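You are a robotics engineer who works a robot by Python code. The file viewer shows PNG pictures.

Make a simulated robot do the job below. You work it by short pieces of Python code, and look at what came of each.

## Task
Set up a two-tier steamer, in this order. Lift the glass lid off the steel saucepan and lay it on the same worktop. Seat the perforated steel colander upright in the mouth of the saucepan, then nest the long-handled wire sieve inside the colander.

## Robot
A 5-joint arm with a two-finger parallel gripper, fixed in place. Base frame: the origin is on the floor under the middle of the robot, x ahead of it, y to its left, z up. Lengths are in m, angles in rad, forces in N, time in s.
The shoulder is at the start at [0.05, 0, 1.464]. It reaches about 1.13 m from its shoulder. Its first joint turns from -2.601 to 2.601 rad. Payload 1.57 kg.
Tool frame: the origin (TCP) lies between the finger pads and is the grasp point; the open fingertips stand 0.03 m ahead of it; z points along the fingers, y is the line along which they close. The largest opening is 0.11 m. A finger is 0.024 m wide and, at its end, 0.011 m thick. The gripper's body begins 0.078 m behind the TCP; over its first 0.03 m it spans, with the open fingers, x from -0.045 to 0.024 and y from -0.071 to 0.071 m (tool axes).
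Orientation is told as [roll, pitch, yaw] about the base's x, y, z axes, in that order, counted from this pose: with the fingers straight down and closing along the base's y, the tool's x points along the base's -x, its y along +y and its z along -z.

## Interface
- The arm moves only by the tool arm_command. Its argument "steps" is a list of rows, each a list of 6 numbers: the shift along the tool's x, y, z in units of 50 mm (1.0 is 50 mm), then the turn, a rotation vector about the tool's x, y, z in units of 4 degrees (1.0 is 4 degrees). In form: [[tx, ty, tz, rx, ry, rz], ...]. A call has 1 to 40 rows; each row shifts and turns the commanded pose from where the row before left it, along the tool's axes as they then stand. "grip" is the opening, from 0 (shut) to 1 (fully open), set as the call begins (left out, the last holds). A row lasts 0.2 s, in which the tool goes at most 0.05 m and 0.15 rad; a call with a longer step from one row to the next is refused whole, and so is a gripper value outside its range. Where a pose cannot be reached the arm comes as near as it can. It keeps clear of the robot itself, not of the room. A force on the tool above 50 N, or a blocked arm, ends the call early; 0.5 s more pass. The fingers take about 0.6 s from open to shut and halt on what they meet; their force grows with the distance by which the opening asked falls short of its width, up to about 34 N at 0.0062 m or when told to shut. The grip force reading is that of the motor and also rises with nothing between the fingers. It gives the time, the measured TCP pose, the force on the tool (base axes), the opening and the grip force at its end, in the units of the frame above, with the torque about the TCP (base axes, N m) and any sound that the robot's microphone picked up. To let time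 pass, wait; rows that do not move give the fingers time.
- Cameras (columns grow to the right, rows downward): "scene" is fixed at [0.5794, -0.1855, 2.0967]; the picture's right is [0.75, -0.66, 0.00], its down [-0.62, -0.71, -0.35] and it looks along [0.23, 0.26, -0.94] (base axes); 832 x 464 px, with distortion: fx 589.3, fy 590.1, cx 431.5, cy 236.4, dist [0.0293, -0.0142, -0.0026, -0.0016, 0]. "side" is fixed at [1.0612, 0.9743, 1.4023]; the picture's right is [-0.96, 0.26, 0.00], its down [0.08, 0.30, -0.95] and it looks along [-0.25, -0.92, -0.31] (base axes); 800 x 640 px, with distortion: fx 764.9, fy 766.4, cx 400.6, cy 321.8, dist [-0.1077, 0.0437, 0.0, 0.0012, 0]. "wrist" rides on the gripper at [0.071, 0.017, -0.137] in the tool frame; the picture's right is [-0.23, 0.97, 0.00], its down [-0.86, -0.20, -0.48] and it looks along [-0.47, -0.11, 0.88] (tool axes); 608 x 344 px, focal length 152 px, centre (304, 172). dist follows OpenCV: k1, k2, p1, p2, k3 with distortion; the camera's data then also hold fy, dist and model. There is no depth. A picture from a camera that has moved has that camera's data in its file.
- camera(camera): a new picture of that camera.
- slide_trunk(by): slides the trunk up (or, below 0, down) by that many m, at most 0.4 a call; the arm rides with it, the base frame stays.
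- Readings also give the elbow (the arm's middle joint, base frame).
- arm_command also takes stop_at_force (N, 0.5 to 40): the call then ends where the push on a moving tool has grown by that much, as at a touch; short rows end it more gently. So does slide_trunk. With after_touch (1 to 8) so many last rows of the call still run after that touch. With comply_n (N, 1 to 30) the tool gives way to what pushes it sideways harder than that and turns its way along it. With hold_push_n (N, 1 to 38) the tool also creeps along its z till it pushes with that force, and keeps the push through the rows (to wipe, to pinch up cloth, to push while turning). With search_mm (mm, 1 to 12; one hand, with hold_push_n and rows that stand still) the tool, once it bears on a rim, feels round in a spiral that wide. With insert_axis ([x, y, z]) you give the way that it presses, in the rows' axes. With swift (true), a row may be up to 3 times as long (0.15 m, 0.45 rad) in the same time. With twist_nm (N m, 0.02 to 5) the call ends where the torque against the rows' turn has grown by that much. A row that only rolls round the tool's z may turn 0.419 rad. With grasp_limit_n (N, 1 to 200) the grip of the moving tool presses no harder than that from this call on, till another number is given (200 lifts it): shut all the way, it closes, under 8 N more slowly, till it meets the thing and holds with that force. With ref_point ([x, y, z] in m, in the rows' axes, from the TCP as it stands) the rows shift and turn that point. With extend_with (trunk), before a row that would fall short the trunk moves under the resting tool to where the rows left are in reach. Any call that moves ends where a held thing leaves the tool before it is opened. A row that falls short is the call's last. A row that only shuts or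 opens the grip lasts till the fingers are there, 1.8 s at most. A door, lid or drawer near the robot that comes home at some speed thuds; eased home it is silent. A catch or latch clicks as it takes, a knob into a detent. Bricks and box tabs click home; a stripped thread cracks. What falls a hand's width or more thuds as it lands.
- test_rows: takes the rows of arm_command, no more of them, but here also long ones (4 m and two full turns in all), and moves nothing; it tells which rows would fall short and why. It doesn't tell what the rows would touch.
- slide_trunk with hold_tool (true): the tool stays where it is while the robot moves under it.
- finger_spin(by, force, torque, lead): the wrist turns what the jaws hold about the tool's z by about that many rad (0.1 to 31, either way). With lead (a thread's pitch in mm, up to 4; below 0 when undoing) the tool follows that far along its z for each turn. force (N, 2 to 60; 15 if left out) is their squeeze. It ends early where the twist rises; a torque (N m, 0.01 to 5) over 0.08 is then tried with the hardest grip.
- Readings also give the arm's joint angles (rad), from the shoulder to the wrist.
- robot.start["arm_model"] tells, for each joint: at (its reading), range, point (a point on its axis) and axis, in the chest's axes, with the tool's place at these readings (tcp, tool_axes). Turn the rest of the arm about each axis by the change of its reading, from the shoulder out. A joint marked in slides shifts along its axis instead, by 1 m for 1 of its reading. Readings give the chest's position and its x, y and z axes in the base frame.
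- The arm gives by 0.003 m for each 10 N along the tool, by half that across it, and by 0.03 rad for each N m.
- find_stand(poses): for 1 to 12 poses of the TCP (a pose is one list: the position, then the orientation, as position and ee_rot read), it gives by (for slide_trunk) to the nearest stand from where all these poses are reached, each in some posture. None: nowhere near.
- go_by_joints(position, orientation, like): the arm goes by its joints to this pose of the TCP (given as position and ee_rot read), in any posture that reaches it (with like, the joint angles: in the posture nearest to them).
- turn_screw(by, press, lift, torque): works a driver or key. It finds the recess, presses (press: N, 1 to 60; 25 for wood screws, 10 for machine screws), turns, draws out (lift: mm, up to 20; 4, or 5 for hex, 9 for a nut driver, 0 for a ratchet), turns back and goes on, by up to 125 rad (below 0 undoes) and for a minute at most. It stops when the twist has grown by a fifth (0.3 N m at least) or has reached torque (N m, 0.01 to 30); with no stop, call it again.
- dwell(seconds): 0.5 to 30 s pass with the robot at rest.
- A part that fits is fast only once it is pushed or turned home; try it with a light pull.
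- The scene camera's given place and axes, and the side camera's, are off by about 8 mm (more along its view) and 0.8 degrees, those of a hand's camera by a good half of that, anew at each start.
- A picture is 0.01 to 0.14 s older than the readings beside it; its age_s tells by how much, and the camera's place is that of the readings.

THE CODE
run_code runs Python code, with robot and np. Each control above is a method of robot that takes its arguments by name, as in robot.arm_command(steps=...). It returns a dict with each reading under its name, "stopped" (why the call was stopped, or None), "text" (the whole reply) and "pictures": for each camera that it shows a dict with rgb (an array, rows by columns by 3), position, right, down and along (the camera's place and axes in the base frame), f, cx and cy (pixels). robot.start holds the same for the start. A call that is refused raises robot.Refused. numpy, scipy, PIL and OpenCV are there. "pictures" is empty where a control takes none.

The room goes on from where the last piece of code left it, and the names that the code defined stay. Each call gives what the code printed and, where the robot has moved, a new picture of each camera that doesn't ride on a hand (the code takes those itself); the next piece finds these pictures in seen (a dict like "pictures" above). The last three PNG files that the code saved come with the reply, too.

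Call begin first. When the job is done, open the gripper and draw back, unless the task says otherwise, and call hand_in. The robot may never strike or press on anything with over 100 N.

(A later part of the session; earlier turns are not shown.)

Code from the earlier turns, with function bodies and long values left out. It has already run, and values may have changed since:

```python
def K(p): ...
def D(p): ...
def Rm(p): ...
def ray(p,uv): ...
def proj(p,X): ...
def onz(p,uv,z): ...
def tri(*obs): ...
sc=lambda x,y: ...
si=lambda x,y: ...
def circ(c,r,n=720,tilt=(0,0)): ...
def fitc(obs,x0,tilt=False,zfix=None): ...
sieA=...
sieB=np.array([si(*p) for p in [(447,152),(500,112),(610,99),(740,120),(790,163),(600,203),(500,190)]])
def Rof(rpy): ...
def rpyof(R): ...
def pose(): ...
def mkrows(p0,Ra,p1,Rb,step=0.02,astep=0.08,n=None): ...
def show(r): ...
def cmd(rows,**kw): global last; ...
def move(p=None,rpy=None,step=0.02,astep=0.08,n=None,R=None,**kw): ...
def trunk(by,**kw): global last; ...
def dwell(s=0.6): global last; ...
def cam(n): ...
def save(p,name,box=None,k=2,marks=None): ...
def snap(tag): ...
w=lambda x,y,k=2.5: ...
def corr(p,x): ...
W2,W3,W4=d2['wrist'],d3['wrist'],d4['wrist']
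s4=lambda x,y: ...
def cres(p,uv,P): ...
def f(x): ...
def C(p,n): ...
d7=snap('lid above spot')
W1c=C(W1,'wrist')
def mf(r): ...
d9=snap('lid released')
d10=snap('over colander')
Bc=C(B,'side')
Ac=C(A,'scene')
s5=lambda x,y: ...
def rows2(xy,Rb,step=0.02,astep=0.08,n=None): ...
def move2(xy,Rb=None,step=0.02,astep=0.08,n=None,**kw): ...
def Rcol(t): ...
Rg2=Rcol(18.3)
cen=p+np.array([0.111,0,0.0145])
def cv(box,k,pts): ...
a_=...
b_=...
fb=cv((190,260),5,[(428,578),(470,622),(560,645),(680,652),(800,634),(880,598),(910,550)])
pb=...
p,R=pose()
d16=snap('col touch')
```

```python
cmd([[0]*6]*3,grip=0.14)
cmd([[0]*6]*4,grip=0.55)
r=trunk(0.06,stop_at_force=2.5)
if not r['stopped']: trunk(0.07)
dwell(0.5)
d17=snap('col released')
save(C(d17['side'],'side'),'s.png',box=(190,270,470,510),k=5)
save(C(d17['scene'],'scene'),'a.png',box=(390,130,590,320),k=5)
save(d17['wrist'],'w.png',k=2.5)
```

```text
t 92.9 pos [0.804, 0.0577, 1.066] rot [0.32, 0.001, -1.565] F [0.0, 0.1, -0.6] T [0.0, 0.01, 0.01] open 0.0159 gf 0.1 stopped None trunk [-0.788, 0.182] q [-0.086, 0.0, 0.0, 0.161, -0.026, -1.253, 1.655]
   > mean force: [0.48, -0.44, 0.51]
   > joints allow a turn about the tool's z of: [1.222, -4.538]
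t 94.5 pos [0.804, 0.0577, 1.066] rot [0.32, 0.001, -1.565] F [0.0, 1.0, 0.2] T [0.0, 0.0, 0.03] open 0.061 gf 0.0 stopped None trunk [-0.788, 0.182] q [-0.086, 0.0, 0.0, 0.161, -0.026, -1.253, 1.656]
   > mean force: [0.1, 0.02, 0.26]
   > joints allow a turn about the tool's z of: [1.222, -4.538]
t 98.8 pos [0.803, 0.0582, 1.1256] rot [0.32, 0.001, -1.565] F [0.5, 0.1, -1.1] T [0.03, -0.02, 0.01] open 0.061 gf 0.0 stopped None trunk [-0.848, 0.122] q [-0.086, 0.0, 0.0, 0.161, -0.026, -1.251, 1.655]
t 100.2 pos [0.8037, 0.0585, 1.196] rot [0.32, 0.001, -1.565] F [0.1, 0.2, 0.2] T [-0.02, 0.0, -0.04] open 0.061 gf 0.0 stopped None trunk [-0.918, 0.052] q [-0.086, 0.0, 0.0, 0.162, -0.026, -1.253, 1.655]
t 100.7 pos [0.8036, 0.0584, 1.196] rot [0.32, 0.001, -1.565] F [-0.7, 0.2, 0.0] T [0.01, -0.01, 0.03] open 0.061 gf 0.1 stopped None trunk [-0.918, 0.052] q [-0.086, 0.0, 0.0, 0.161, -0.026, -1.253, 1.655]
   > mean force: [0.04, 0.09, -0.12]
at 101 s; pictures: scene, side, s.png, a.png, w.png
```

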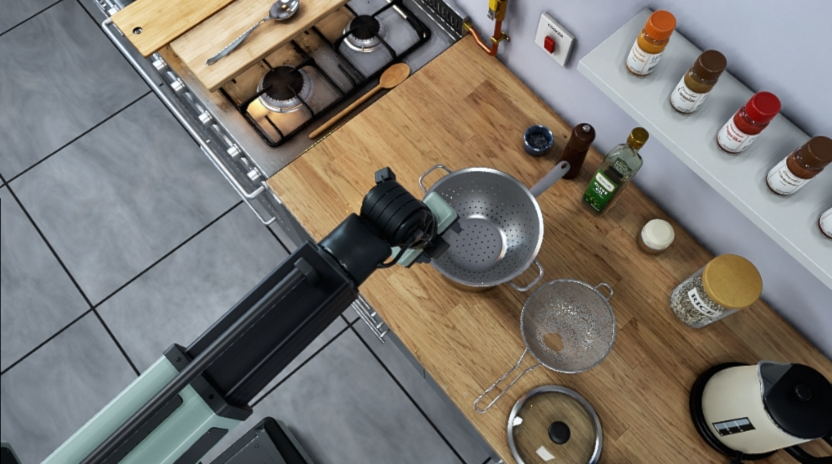

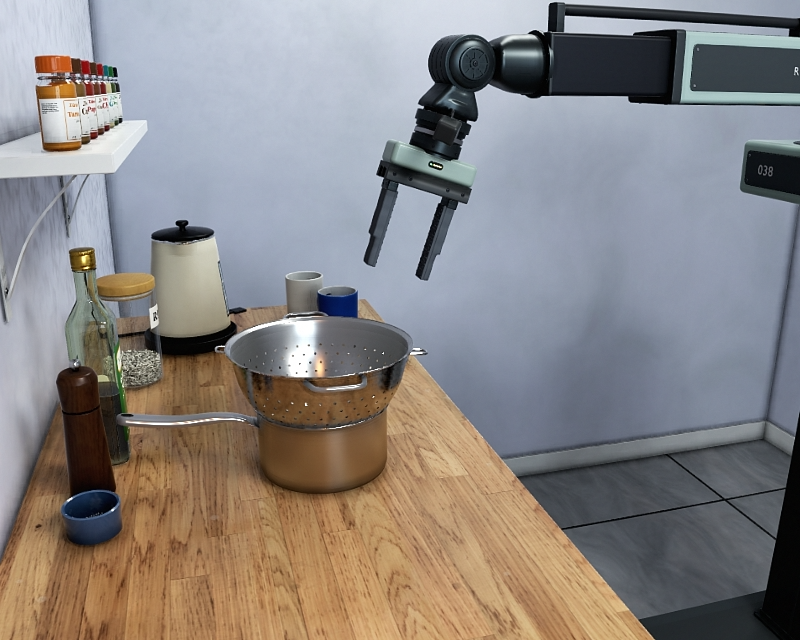

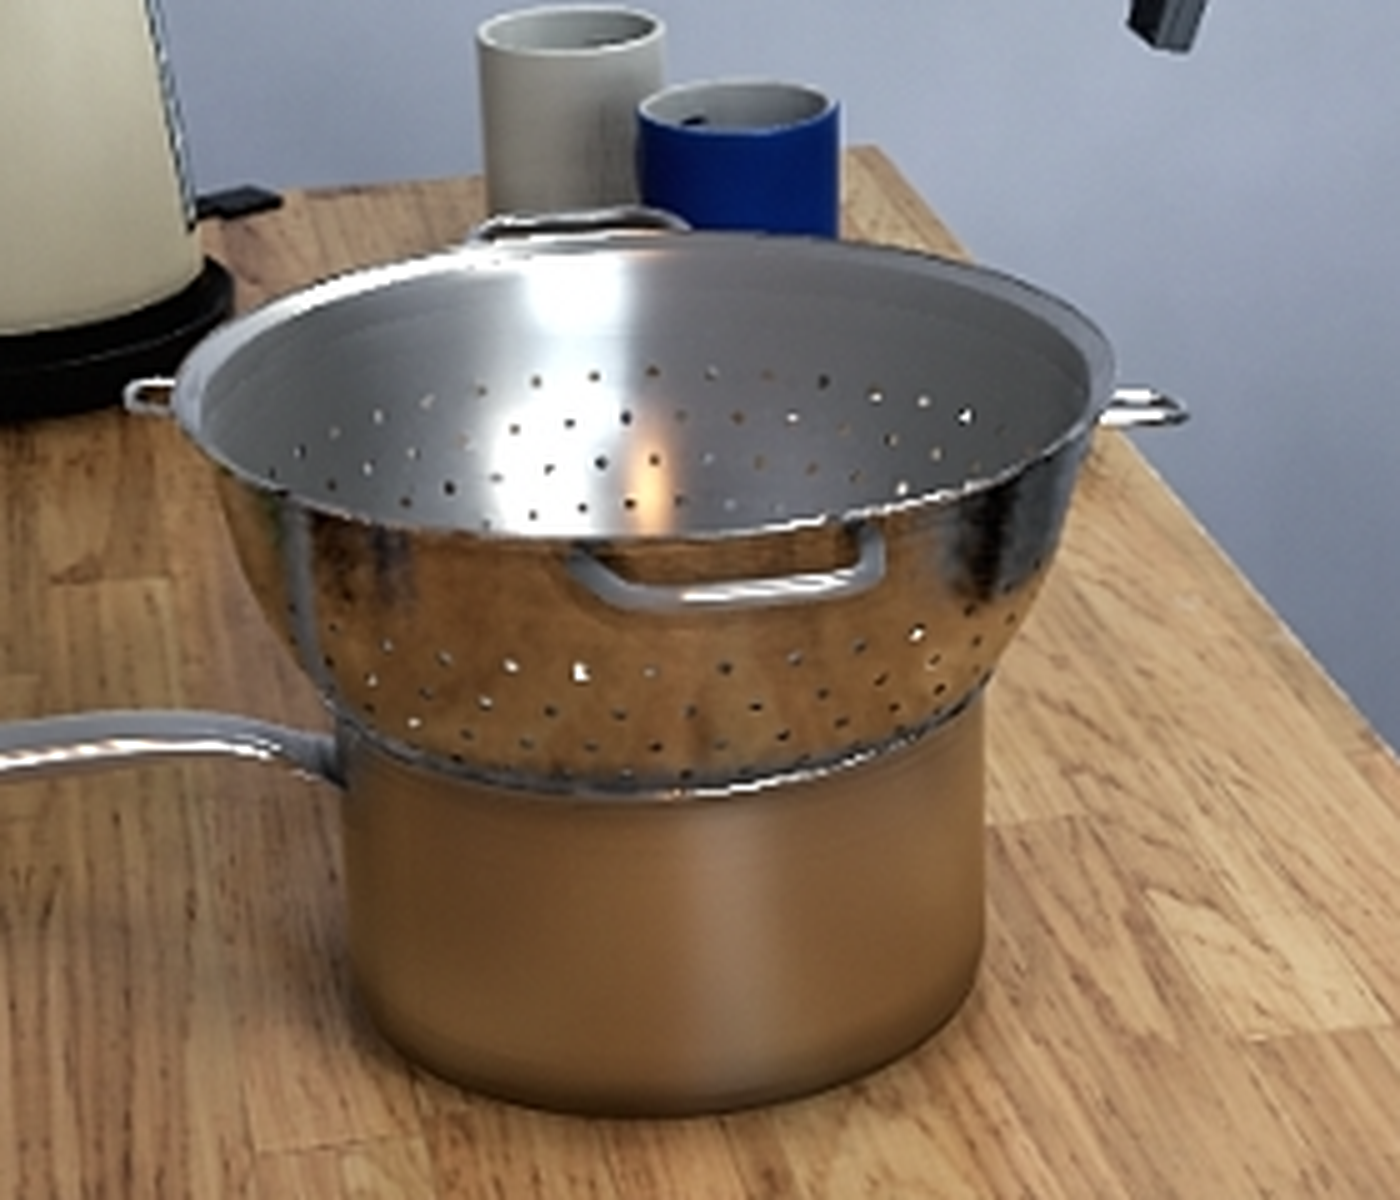

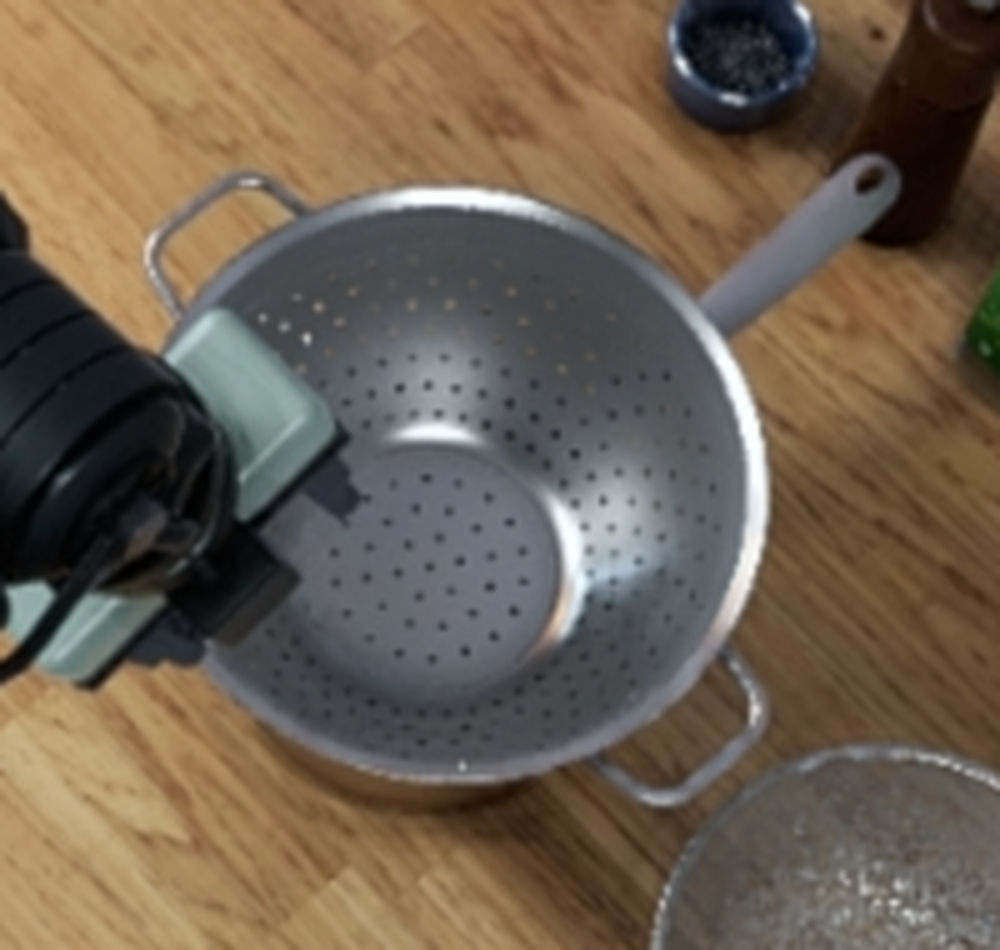

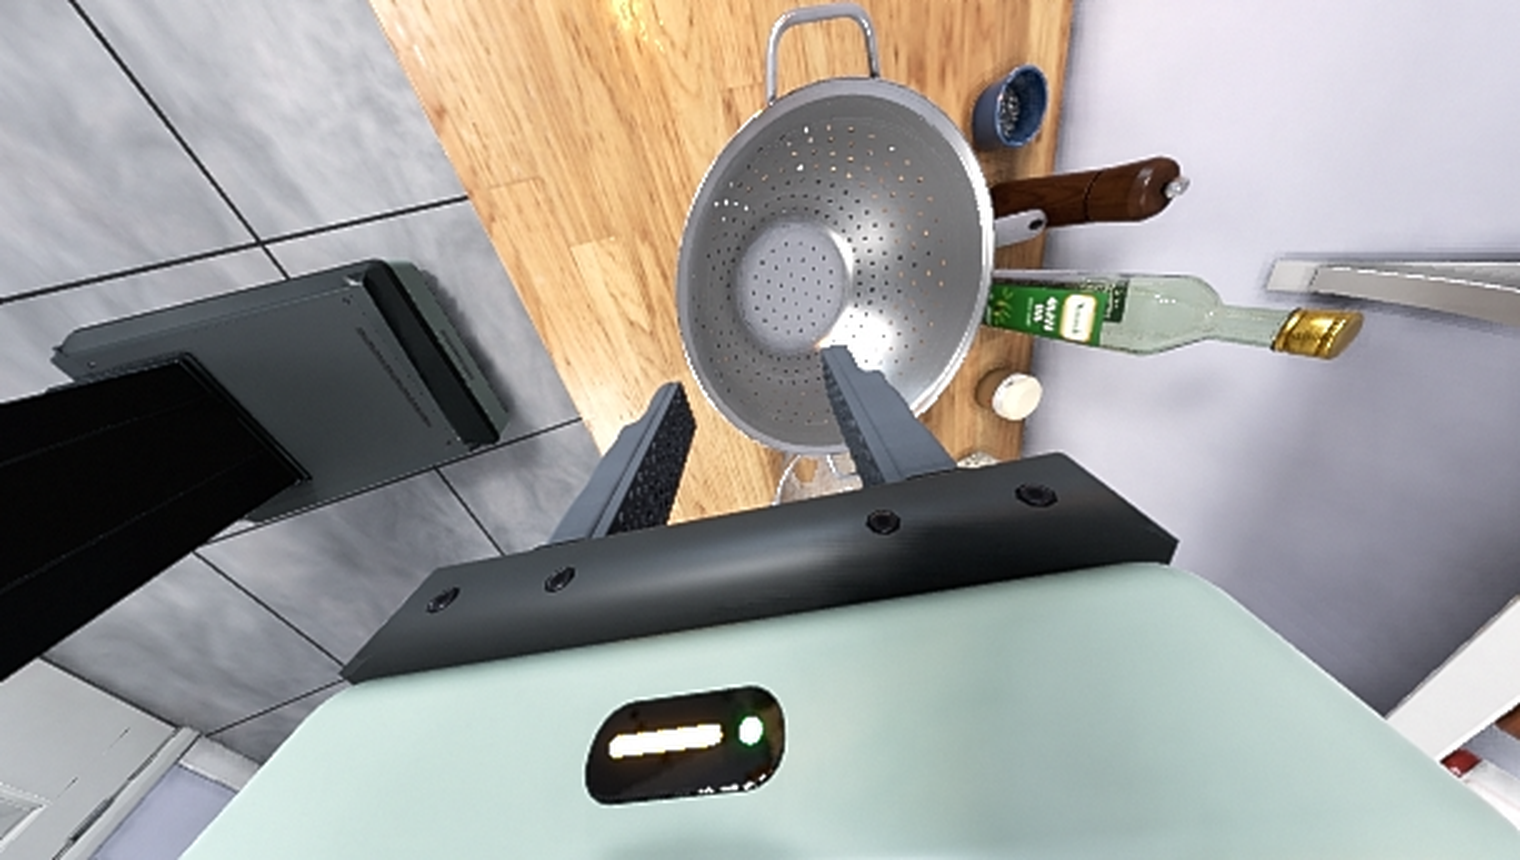

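```python
a_=cv((390,130),5,[(175,330),(300,215),(440,184),(600,222),(712,310),(770,480),(745,610),(600,755),(450,783),(310,750),(205,668)])
b_=cv((190,270),5,[(172,392),(210,330),(340,272),(480,242),(760,233),(950,260),(1070,308),(1117,368),(1085,440),(950,502),(750,538),(560,543),(380,527),(230,477)])
w_=np.array([w(*q) for q in [(677,290),(700,195),(765,110),(850,76),(940,110),(990,195),(995,260),(965,350),(920,415),(810,456),(745,437),(695,380)]])
xc,e=fitc([(Ac,a_),(Bc,b_)],[.914,.06,1.08,0.119],tilt=True); print(xc,e)
xc,e=fitc([(Ac,a_),(Bc,b_),(C(d17['wrist'],'wrist'),w_)],[.914,.06,1.08,0.119],tilt=True); print(xc,e)
move2([0.80,-0.10],Rof([0,0,-0.8]),astep=0.12)
move2([0.86,-0.182],Rof([0,0,0]),astep=0.12); dwell(0.5)
d18=snap('above sieve')
save(d18['wrist'],'w.png',box=(150,0,460,230),k=5)
```

```text
[ 0.9141  0.0594  1.0792  0.1197  0.0019 -0.0084] 0.35957258531485436
[ 0.9139  0.0588  1.079   0.1196  0.0022 -0.0067] 0.5257610704732013
t 102.8 pos [0.7996, -0.1011, 1.184] rot [0.0, 0.007, -0.798] F [-0.2, 0.5, 1.0] T [-0.01, -0.04, 0.01] open 0.061 gf 0.1 stopped None trunk [-0.918, 0.052] q [0.134, 0.0, 0.0, 0.237, 0.003, -1.574, 0.663]
   > joints allow a turn about the tool's z of: [2.269, -3.665]
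t 104.7 pos [0.8603, -0.1828, 1.1846] rot [-0.008, -0.003, -0.004] F [0.0, -0.4, -0.2] T [0.03, 0.01, -0.02] open 0.061 gf 0.1 stopped None trunk [-0.918, 0.052] q [0.218, 0.0, 0.0, 0.309, -0.007, -1.567, -0.215]
   > joints allow a turn about the tool's z of: [3.142, -2.793]
t 105.2 pos [0.8602, -0.1826, 1.1846] rot [-0.008, -0.003, -0.005] F [-0.4, -0.4, 0.4] T [-0.01, 0.03, 0.0] open 0.061 gf 0.0 stopped None trunk [-0.918, 0.052] q [0.218, 0.0, 0.0, 0.309, -0.007, -1.566, -0.211]
   > mean force: [-0.12, 0.41, -0.11]
at 105 s; pictures: scene, side, w.png
```

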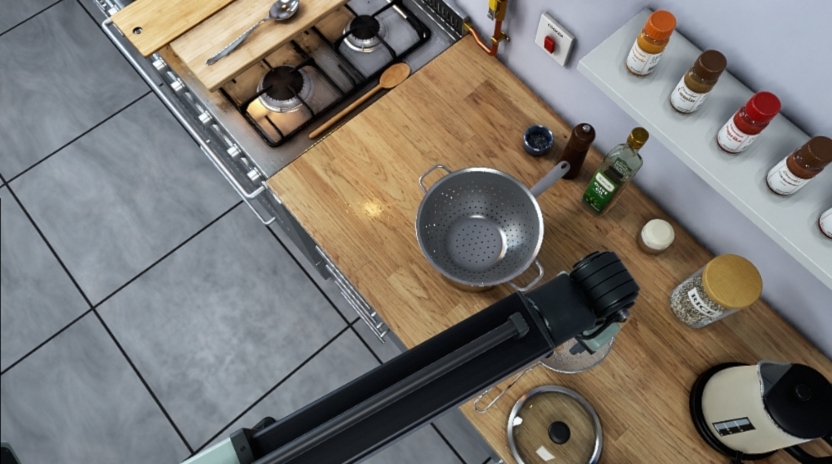

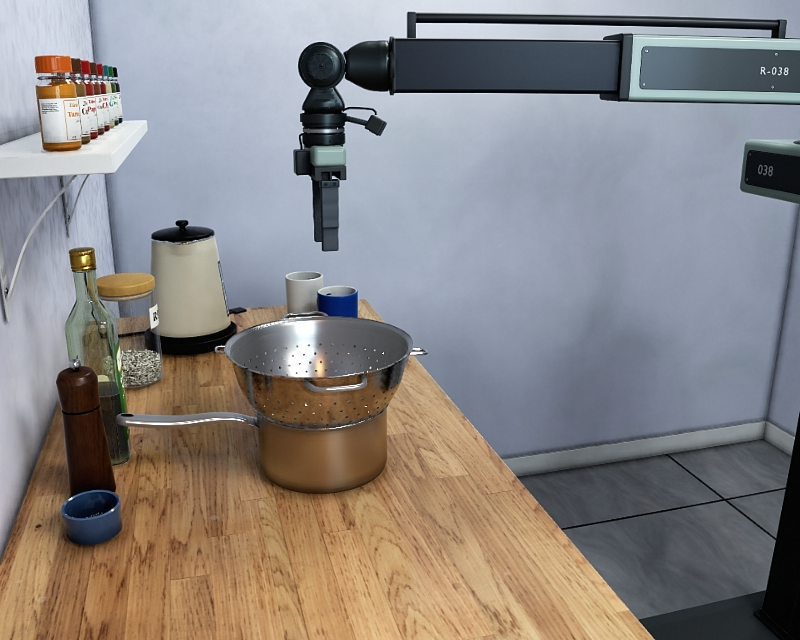

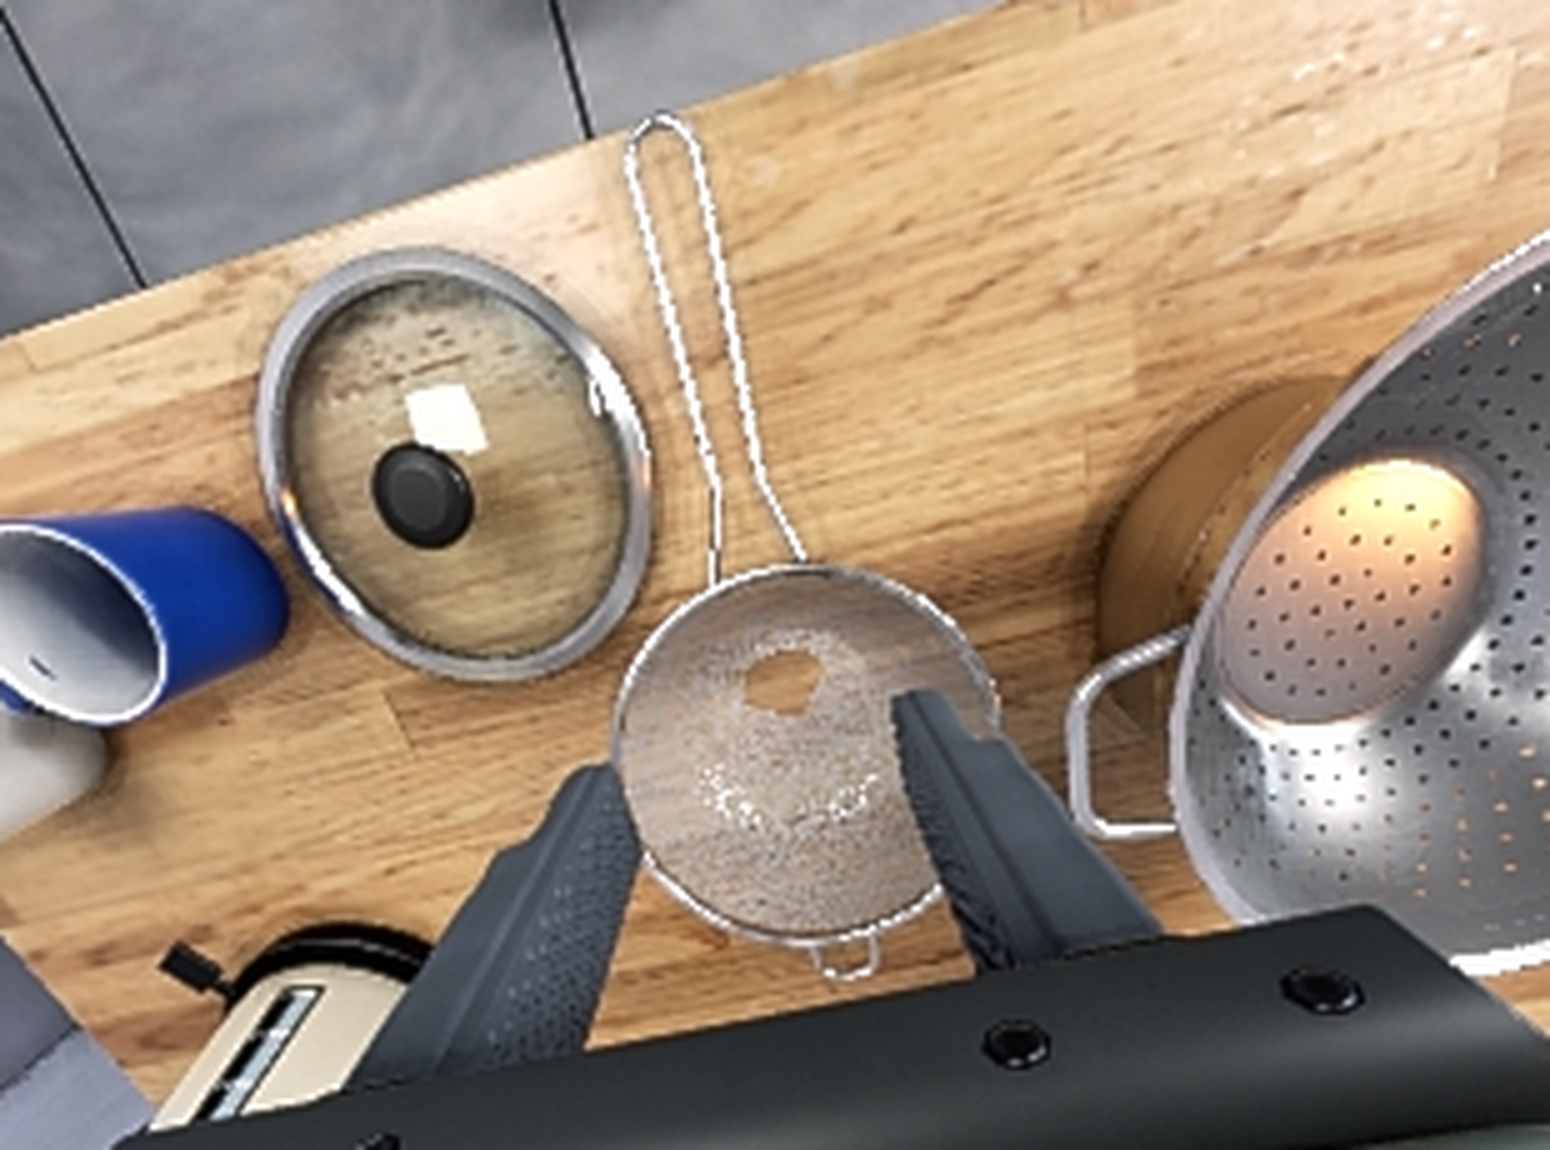

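```python
W18=C(d18['wrist'],'wrist'); W9=C(d9['wrist'],'wrist'); W7=C(d7['wrist'],'wrist'); W2c=C(W2,'wrist')
v=lambda x,y:cv((150,0),5,[(x,y)])[0]
rim18=cv((150,0),5,[(612,740),(630,660),(700,585),(790,562),(900,585),(975,650),(1000,720),(935,905),(820,948),(730,932),(645,865)])
rim9=np.array([w(*q) for q in [(851,5),(830,100),(845,185),(890,235),(950,246),(1030,215),(1105,130),(1140,30)]])
xs,e=fitc([(Ac,sieA),(Bc,sieB),(W18,rim18),(W9,rim9)],[.93,-.18,.99,.09],tilt=True); print('sieve rim',xs,e)
P={'tip':[(W18,v(660,118)),(W9,w(618,122)),(Ac,sc(828,1318)),(Bc,si(1038,155)),(W2c,w(272,38))],
'bend+y':[(W18,v(758,478)),(W9,w(778,91)),(W7,w(785,66)),(W1c,w(887,183))],
'bend-y':[(W18,v(715,485)),(W9,w(782,127)),(W7,w(790,108)),(W1c,w(867,187))],
'root+y':[(W18,v(802,560)),(W9,w(830,68)),(W7,w(845,38)),(W1c,w(903,219)),(Ac,sc(1028,1078))],
'root-y':[(W18,v(714,580)),(W9,w(830,139)),(W7,w(842,122)),(W1c,w(861,228)),(Ac,sc(1082,1140))],
'end+y':[(W18,v(695,150)),(W9,w(627,103)),(W7,w(610,82)),(Ac,sc(822,1293))],
'end-y':[(W18,v(630,160)),(W9,w(632,145)),(W7,w(615,128)),(Ac,sc(858,1326))],
'hook':[(W18,v(848,975)),(W9,w(1168,68)),(Ac,sc(1357,829)),(Bc,si(410,148))]}
for k,o in P.items():
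    X,e=tri(*o); print(k,X,np.round(e,4))
save(Bc,'s.png',box=(205,320,440,410),k=6.5,marks=[(circ(xs[:3],xs[3],60,xs[4:6]),'red')])
```

```text
sieve rim [ 0.9301 -0.1814  0.9884  0.0903  0.0198 -0.0946] 0.7906943162080449
tip [ 0.6962 -0.1796  0.9643] [0.001  0.0006 0.0014 0.0012 0.0006]
bend+y [ 0.8091 -0.173   0.9781] [0.0013 0.001  0.001  0.0028]
bend-y [ 0.8095 -0.1908  0.9793] [0.0032 0.0009 0.0012 0.0015]
root+y [ 0.8413 -0.1625  0.9773] [0.001  0.0009 0.0005 0.0007 0.0018]
root-y [ 0.8399 -0.1998  0.9822] [0.0005 0.0023 0.0009 0.0009 0.0028]
end+y [ 0.7027 -0.1687  0.9568] [0.002  0.0012 0.0014 0.0016]
end-y [ 0.703  -0.192   0.9653] [0.0007 0.0012 0.001  0.0009]
hook [ 1.0386 -0.1821  0.9997] [0.0021 0.0027 0.0008 0.0016]
at 105 s; pictures: s.png
```

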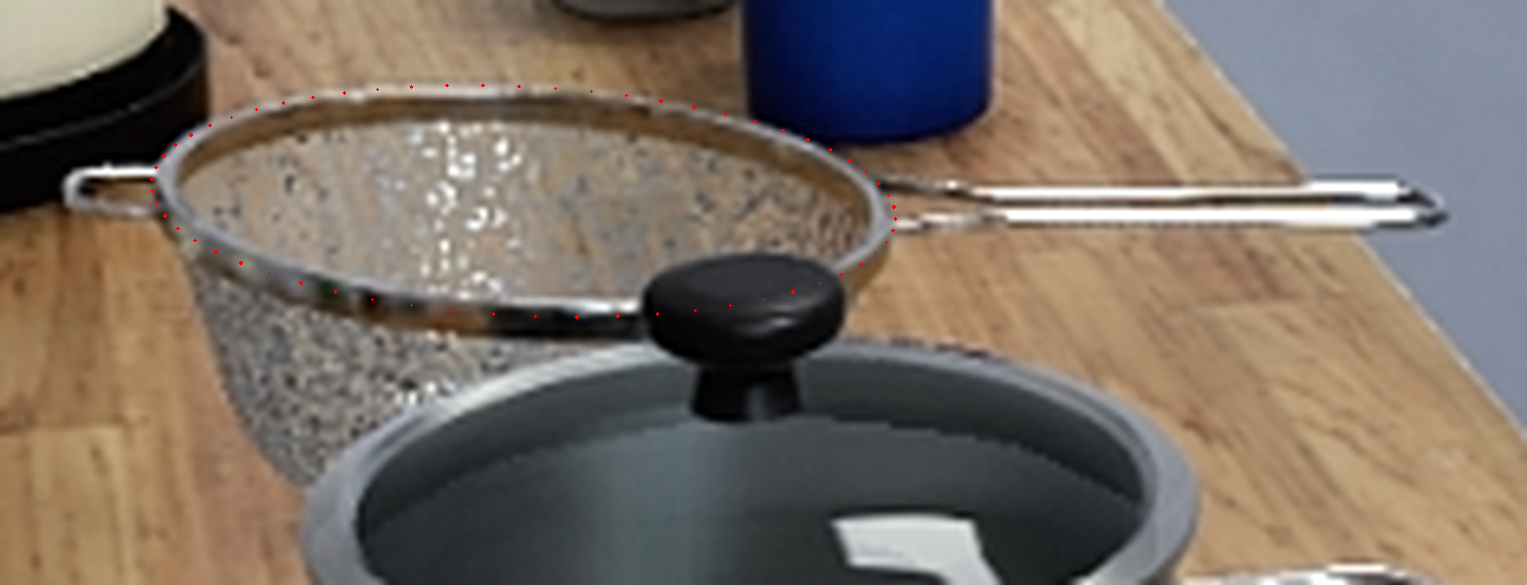

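```python
Rs=Rof([0,-0.103,0])
move2([0.7705,-0.181],Rs,grip=0.48)
trunk(1.04-pose()[0][2])
move2([0.7705,-0.181],Rs,n=2)
trunk(0.987-pose()[0][2],stop_at_force=2.5)
dwell(0.5)
d19=snap('at handle')
p,R=pose()
line=np.array([p+R[:,2]*s for s in np.linspace(-0.03,0.03,13)])
save(C(d19['wrist'],'wrist'),'w.png',box=(190,0,430,230),k=5,marks=[(line,'lime')])
save(C(d19['side'],'side'),'s.png',box=(300,260,460,400),k=6,marks=[(line,'lime')])
```

```text
t 106.7 pos [0.7709, -0.1821, 1.1851] rot [0.0, -0.106, 0.005] F [0.1, -0.2, 0.8] T [-0.01, -0.01, -0.03] open 0.0529 gf 0.0 stopped None trunk [-0.918, 0.052] q [0.255, 0.0, 0.0, 0.199, 0.028, -1.468, -0.26]
   > joints allow a turn about the tool's z of: [3.142, -2.618]
t 108.9 pos [0.7695, -0.1809, 1.04] rot [0.0, -0.104, 0.005] F [0.1, -0.2, 0.3] T [-0.01, 0.03, -0.01] open 0.0529 gf 0.1 stopped None trunk [-0.772, 0.198] q [0.255, 0.0, 0.0, 0.199, 0.028, -1.47, -0.258]
t 109.5 pos [0.7709, -0.1809, 1.0409] rot [0.002, -0.104, -0.007] F [0.3, 0.6, 0.0] T [-0.04, 0.01, -0.02] open 0.0529 gf 0.1 stopped None trunk [-0.772, 0.198] q [0.255, 0.0, 0.0, 0.199, 0.026, -1.47, -0.25]
   > joints allow a turn about the tool's z of: [3.142, -2.618]
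t 113.3 pos [0.7708, -0.1809, 0.9863] rot [0.002, -0.104, -0.006] F [-1.4, 0.1, 0.6] T [-0.01, -0.03, 0.02] open 0.0529 gf 0.1 stopped None trunk [-0.719, 0.251] q [0.255, 0.0, 0.0, 0.199, 0.026, -1.47, -0.25]
t 113.9 pos [0.7708, -0.1809, 0.9863] rot [0.002, -0.104, -0.006] F [0.3, -0.7, 0.2] T [0.03, 0.01, 0.04] open 0.0529 gf 0.1 stopped None trunk [-0.719, 0.251] q [0.255, 0.0, 0.0, 0.199, 0.026, -1.47, -0.25]
   > mean force: [-0.01, -0.18, 0.17]
at 114 s; pictures: scene, side, w.png, s.png
```

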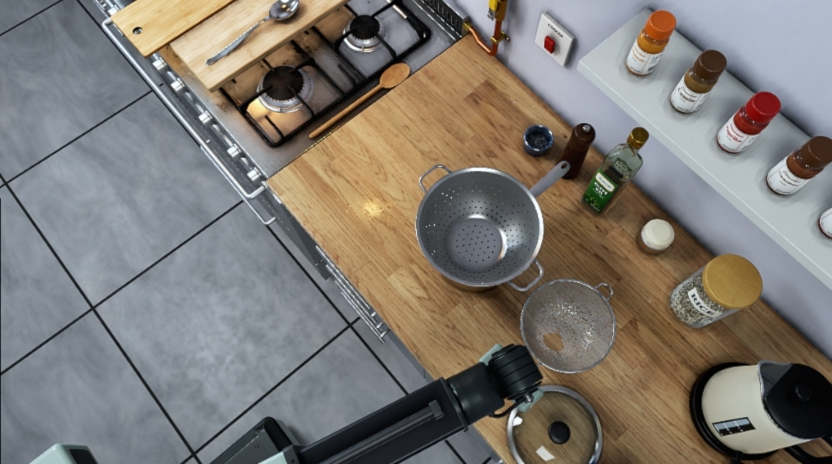

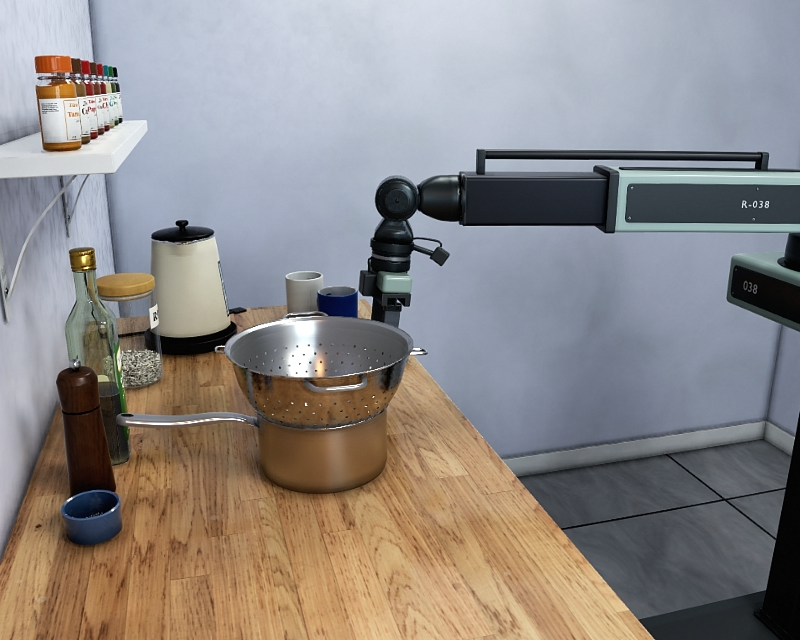

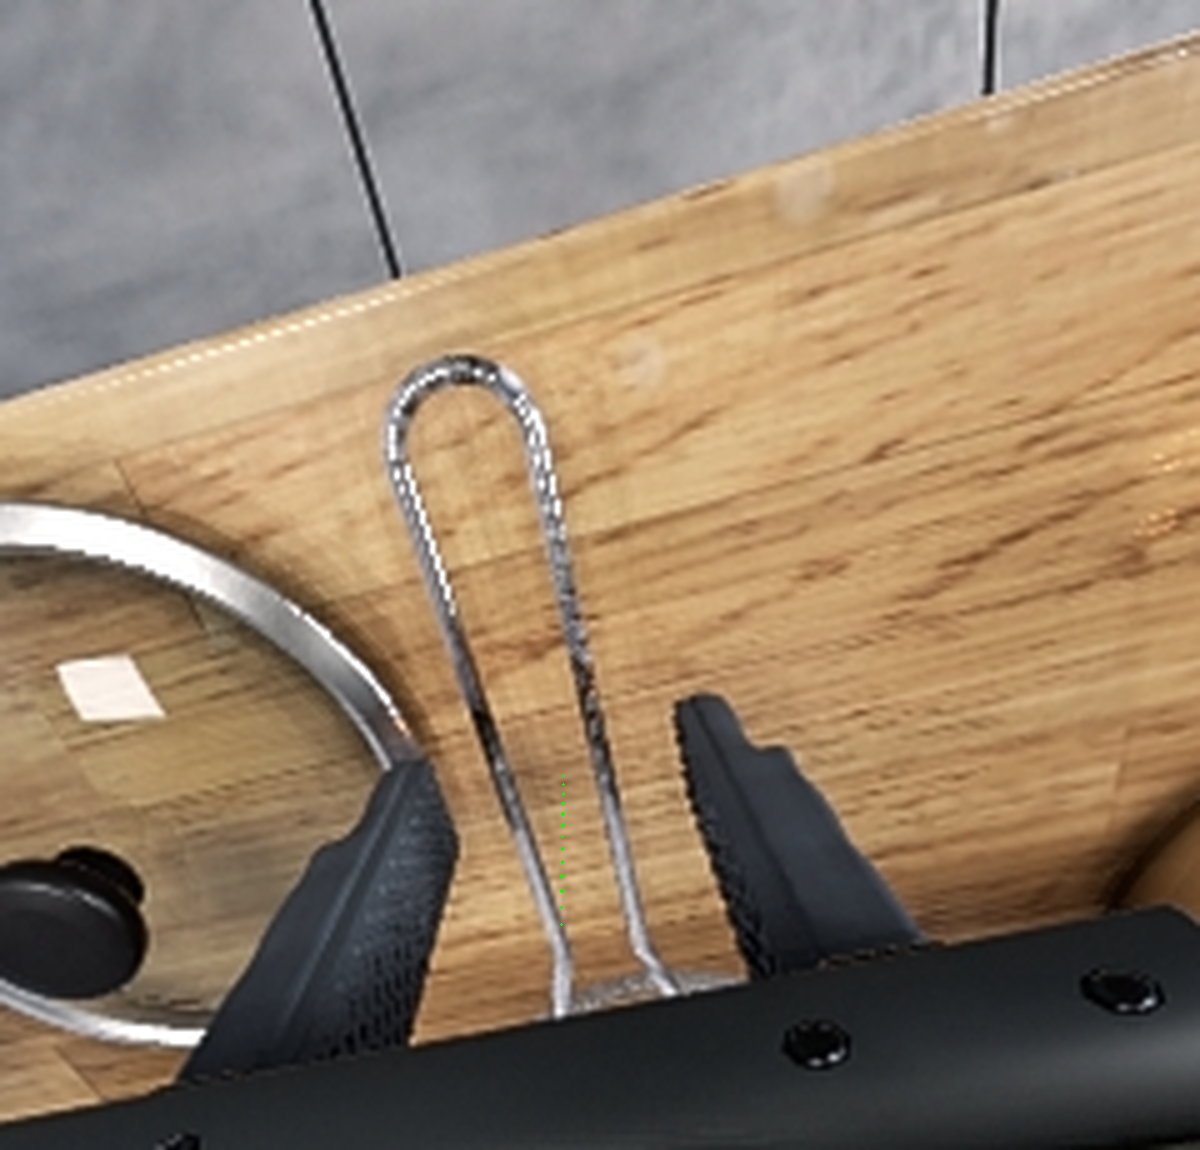

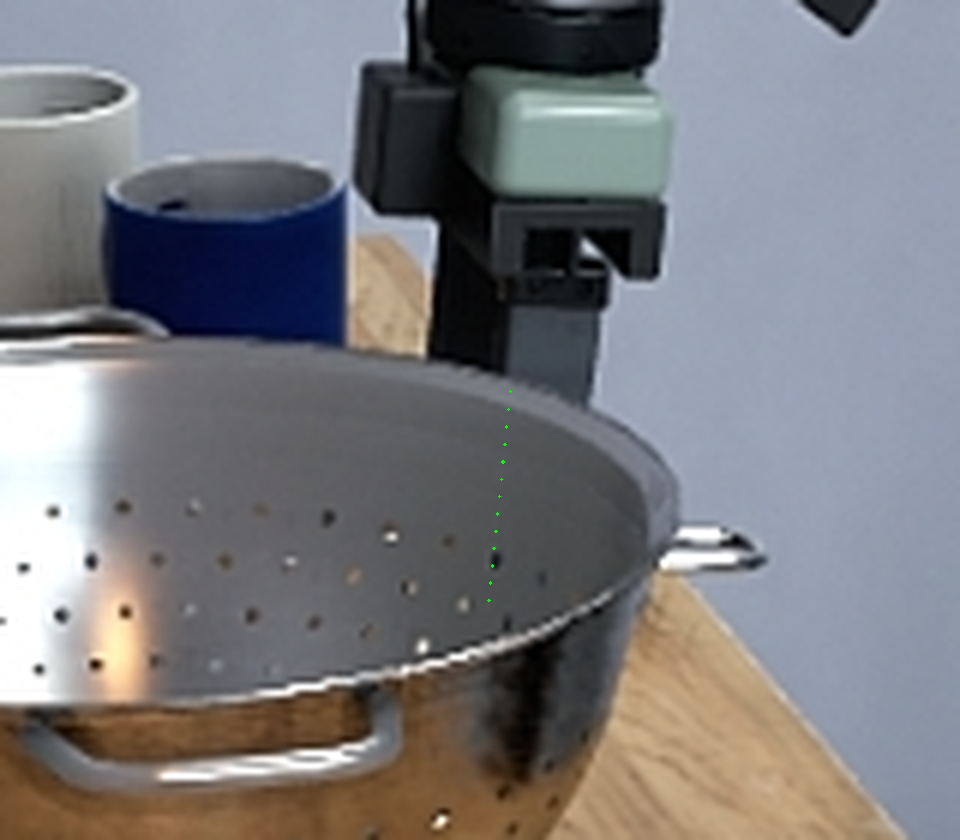

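```python
cmd([[0]*6]*3,grip=0.3)
cmd([[0]*6]*5,grip=0.0,grasp_limit_n=200)
dwell(0.5)
d20=snap('sieve gripped')
trunk(0.03,stop_at_force=8)
dwell(0.8)
d21=snap('sieve up 3')
p,R=pose(); dz=p-d20['pose'][0]
save(C(d21['scene'],'scene'),'a.png',box=(460,230,660,430),k=5,marks=[(circ(xs[:3]+dz,xs[3],60,xs[4:6]),'red')])
save(d21['wrist'],'w.png',box=(190,0,430,230),k=5)
```

```text
t 115.0 pos [0.7708, -0.1809, 0.9863] rot [0.002, -0.104, -0.006] F [0.1, -1.3, -0.1] T [0.01, -0.01, -0.03] open 0.033 gf 0.1 stopped None trunk [-0.719, 0.251] q [0.255, 0.0, 0.0, 0.199, 0.026, -1.47, -0.25]
   > mean force: [-0.02, 0.18, 0.02]
   > joints allow a turn about the tool's z of: [3.142, -2.618]
t 116.6 pos [0.7708, -0.1809, 0.9863] rot [0.002, -0.104, -0.006] F [0.3, -0.1, -0.6] T [0.02, 0.03, 0.06] open 0.0251 gf 34.5 stopped None trunk [-0.719, 0.251] q [0.255, 0.0, 0.0, 0.199, 0.026, -1.47, -0.25]
   > mean force: [-0.21, 0.03, 0.19]
   > joints allow a turn about the tool's z of: [3.142, -2.618]
t 117.1 pos [0.7708, -0.1809, 0.9863] rot [0.002, -0.104, -0.006] F [0.8, 0.0, 0.3] T [-0.03, -0.01, 0.01] open 0.0251 gf 34.5 stopped None trunk [-0.719, 0.251] q [0.255, 0.0, 0.0, 0.199, 0.026, -1.47, -0.25]
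   > mean force: [-0.13, -0.36, 0.19]
t 119.5 pos [0.7717, -0.1827, 1.0169] rot [0.0, -0.099, -0.004] F [0.6, 0.1, -0.9] T [0.0, 0.12, -0.04] open 0.0251 gf 34.0 stopped None trunk [-0.749, 0.221] q [0.255, 0.0, 0.0, 0.201, 0.026, -1.475, -0.25]
t 120.3 pos [0.7717, -0.1827, 1.0168] rot [0.0, -0.099, -0.004] F [-0.5, 0.0, -1.3] T [-0.01, 0.18, -0.02] open 0.0251 gf 33.9 stopped None trunk [-0.749, 0.221] q [0.255, 0.0, 0.0, 0.201, 0.026, -1.473, -0.25]
   > mean force: [-0.1, 0.1, -1.26]
at 120 s; pictures: scene, side, a.png, w.png
```

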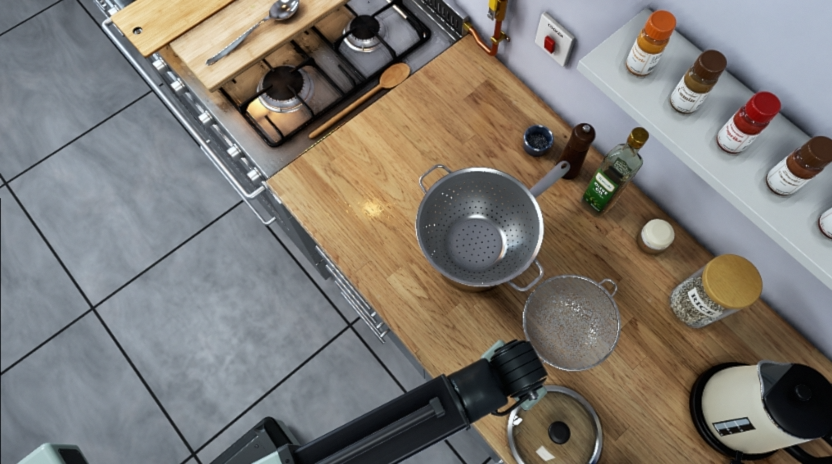

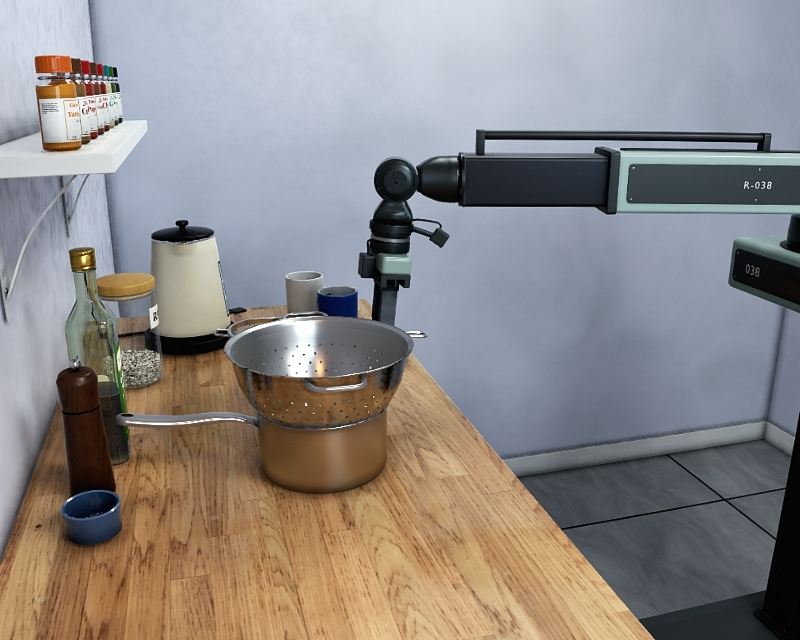

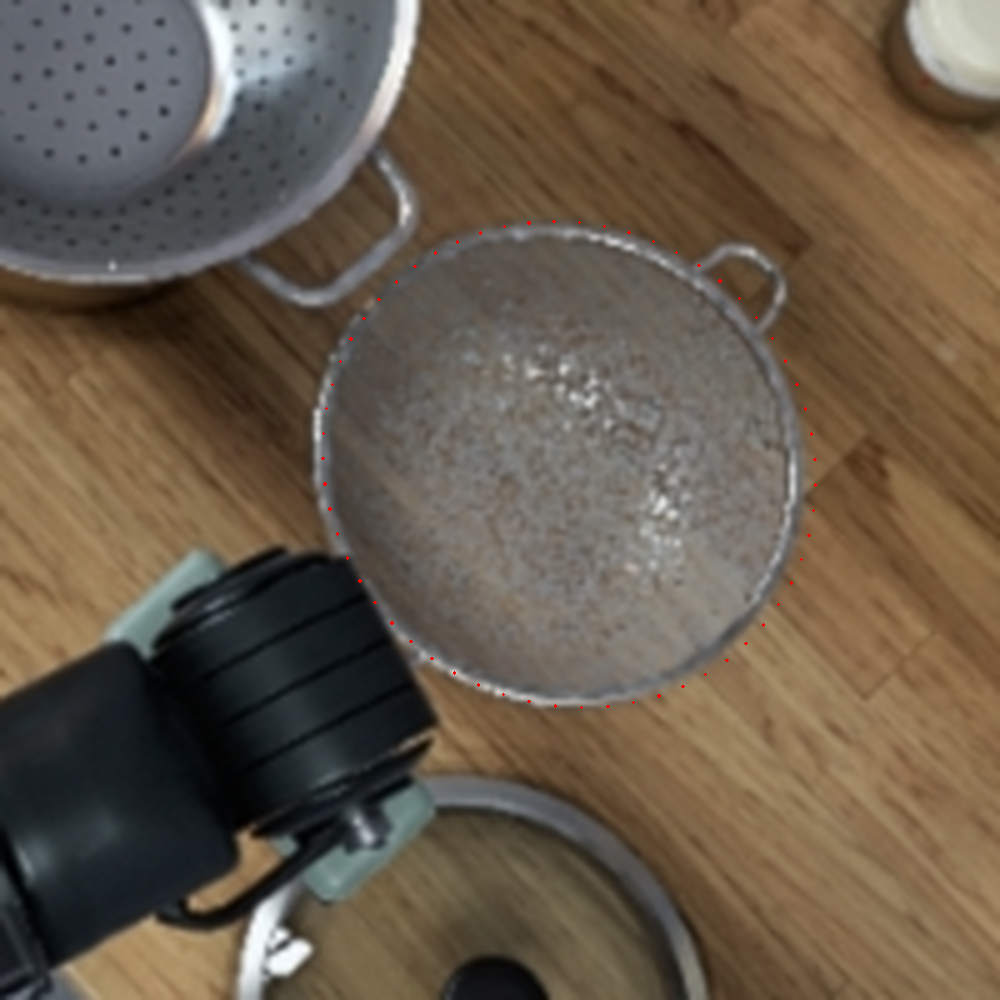

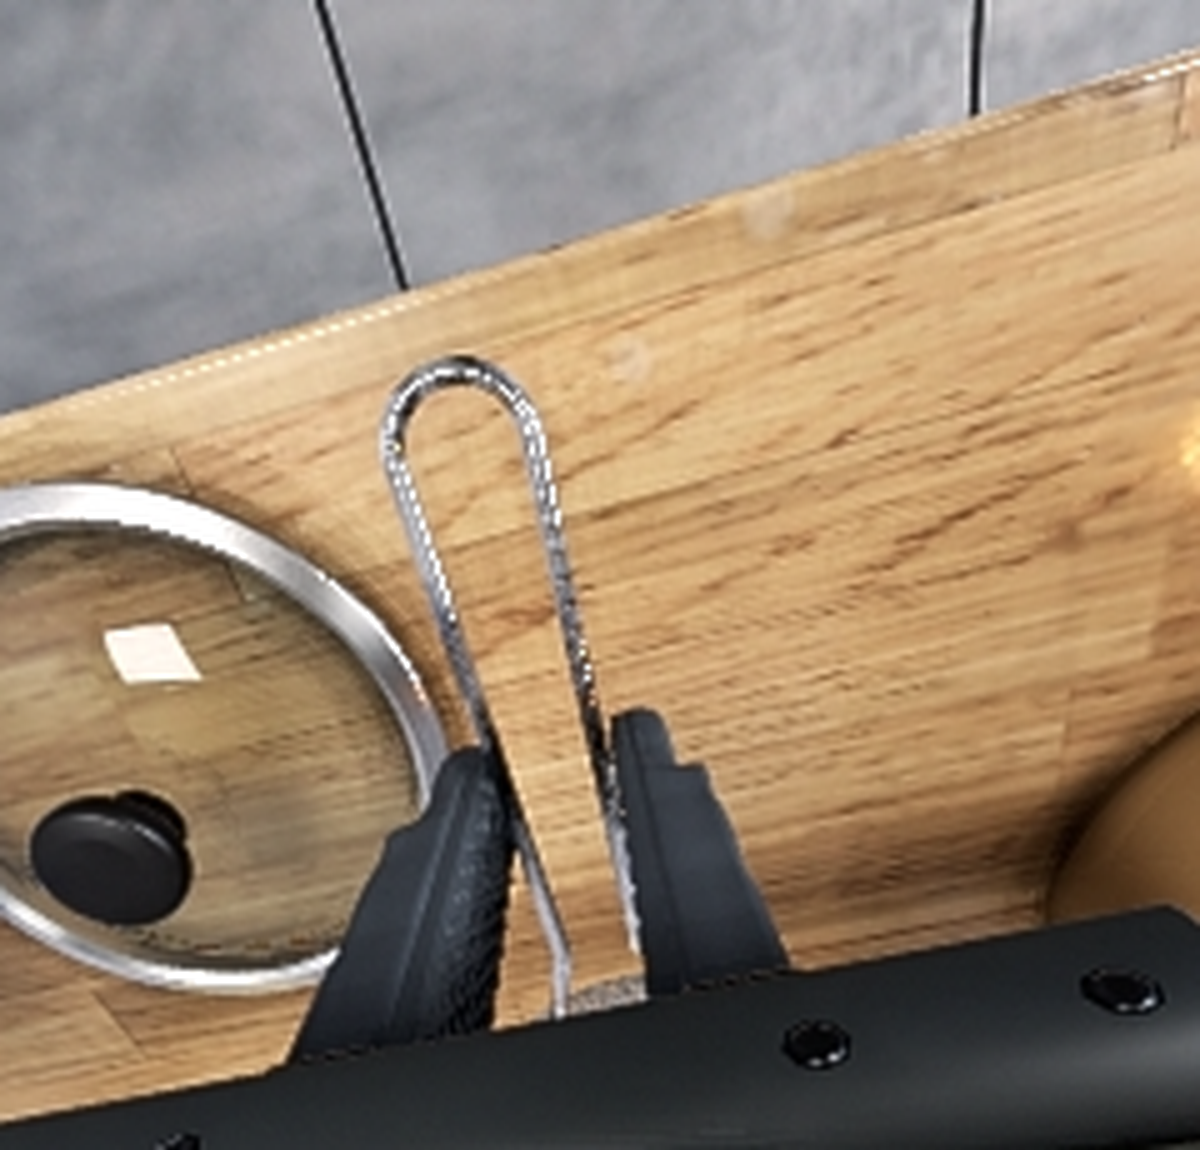

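```python
move2([0.7717,-0.208],Rs,step=0.008)
trunk(0.07,stop_at_force=3)
trunk(1.21-pose()[0][2])
Rl=Rof([0,-0.005,0])
move2([0.7685,0.0592],Rl,step=0.012)
dwell(0.8)
d22=snap('sieve above col')
p,R=pose(); cen=p+np.array([0.1585,0,-0.0135])
save(C(d22['side'],'side'),'s.png',box=(190,210,480,440),k=5,marks=[(circ(cen,0.0903,60),'red')])
save(C(d22['scene'],'scene'),'a.png',box=(390,120,590,310),k=6,marks=[(circ(cen,0.0903,60),'red')])
```

```text
t 121.7 pos [0.7718, -0.2071, 1.0165] rot [0.001, -0.107, -0.005] F [0.1, 0.5, -1.8] T [-0.03, 0.16, 0.04] open 0.0251 gf 34.2 stopped None trunk [-0.749, 0.221] q [0.29, 0.0, 0.0, 0.206, 0.033, -1.468, -0.286]
   > joints allow a turn about the tool's z of: [3.142, -2.618]
t 126.6 pos [0.7712, -0.207, 1.087] rot [0.001, -0.107, -0.005] F [0.4, -0.7, -1.1] T [-0.01, 0.19, 0.01] open 0.0251 gf 33.9 stopped None trunk [-0.819, 0.151] q [0.29, 0.0, 0.0, 0.206, 0.033, -1.468, -0.286]
t 128.6 pos [0.7717, -0.207, 1.2082] rot [0.001, -0.107, -0.005] F [-0.4, -0.2, -1.2] T [0.01, 0.17, -0.04] open 0.0251 gf 33.9 stopped None trunk [-0.942, 0.028] q [0.29, 0.0, 0.0, 0.206, 0.033, -1.468, -0.286]
t 133.5 pos [0.7681, 0.0606, 1.2075] rot [0.001, -0.007, 0.002] F [0.0, 0.0, -0.8] T [-0.01, 0.17, 0.01] open 0.0251 gf 33.9 stopped None trunk [-0.942, 0.028] q [-0.084, 0.0, 0.0, 0.197, 0.0, -1.564, 0.08]
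   > joints allow a turn about the tool's z of: [2.793, -2.967]
t 134.3 pos [0.7682, 0.0602, 1.2075] rot [0.001, -0.007, 0.002] F [-0.6, 1.0, -1.2] T [0.01, 0.2, 0.0] open 0.0251 gf 33.9 stopped None trunk [-0.942, 0.028] q [-0.084, 0.0, 0.0, 0.197, 0.002, -1.564, 0.08]
   > mean force: [0.17, -0.11, -1.28]
at 134 s; pictures: scene, side, s.png, a.png
```

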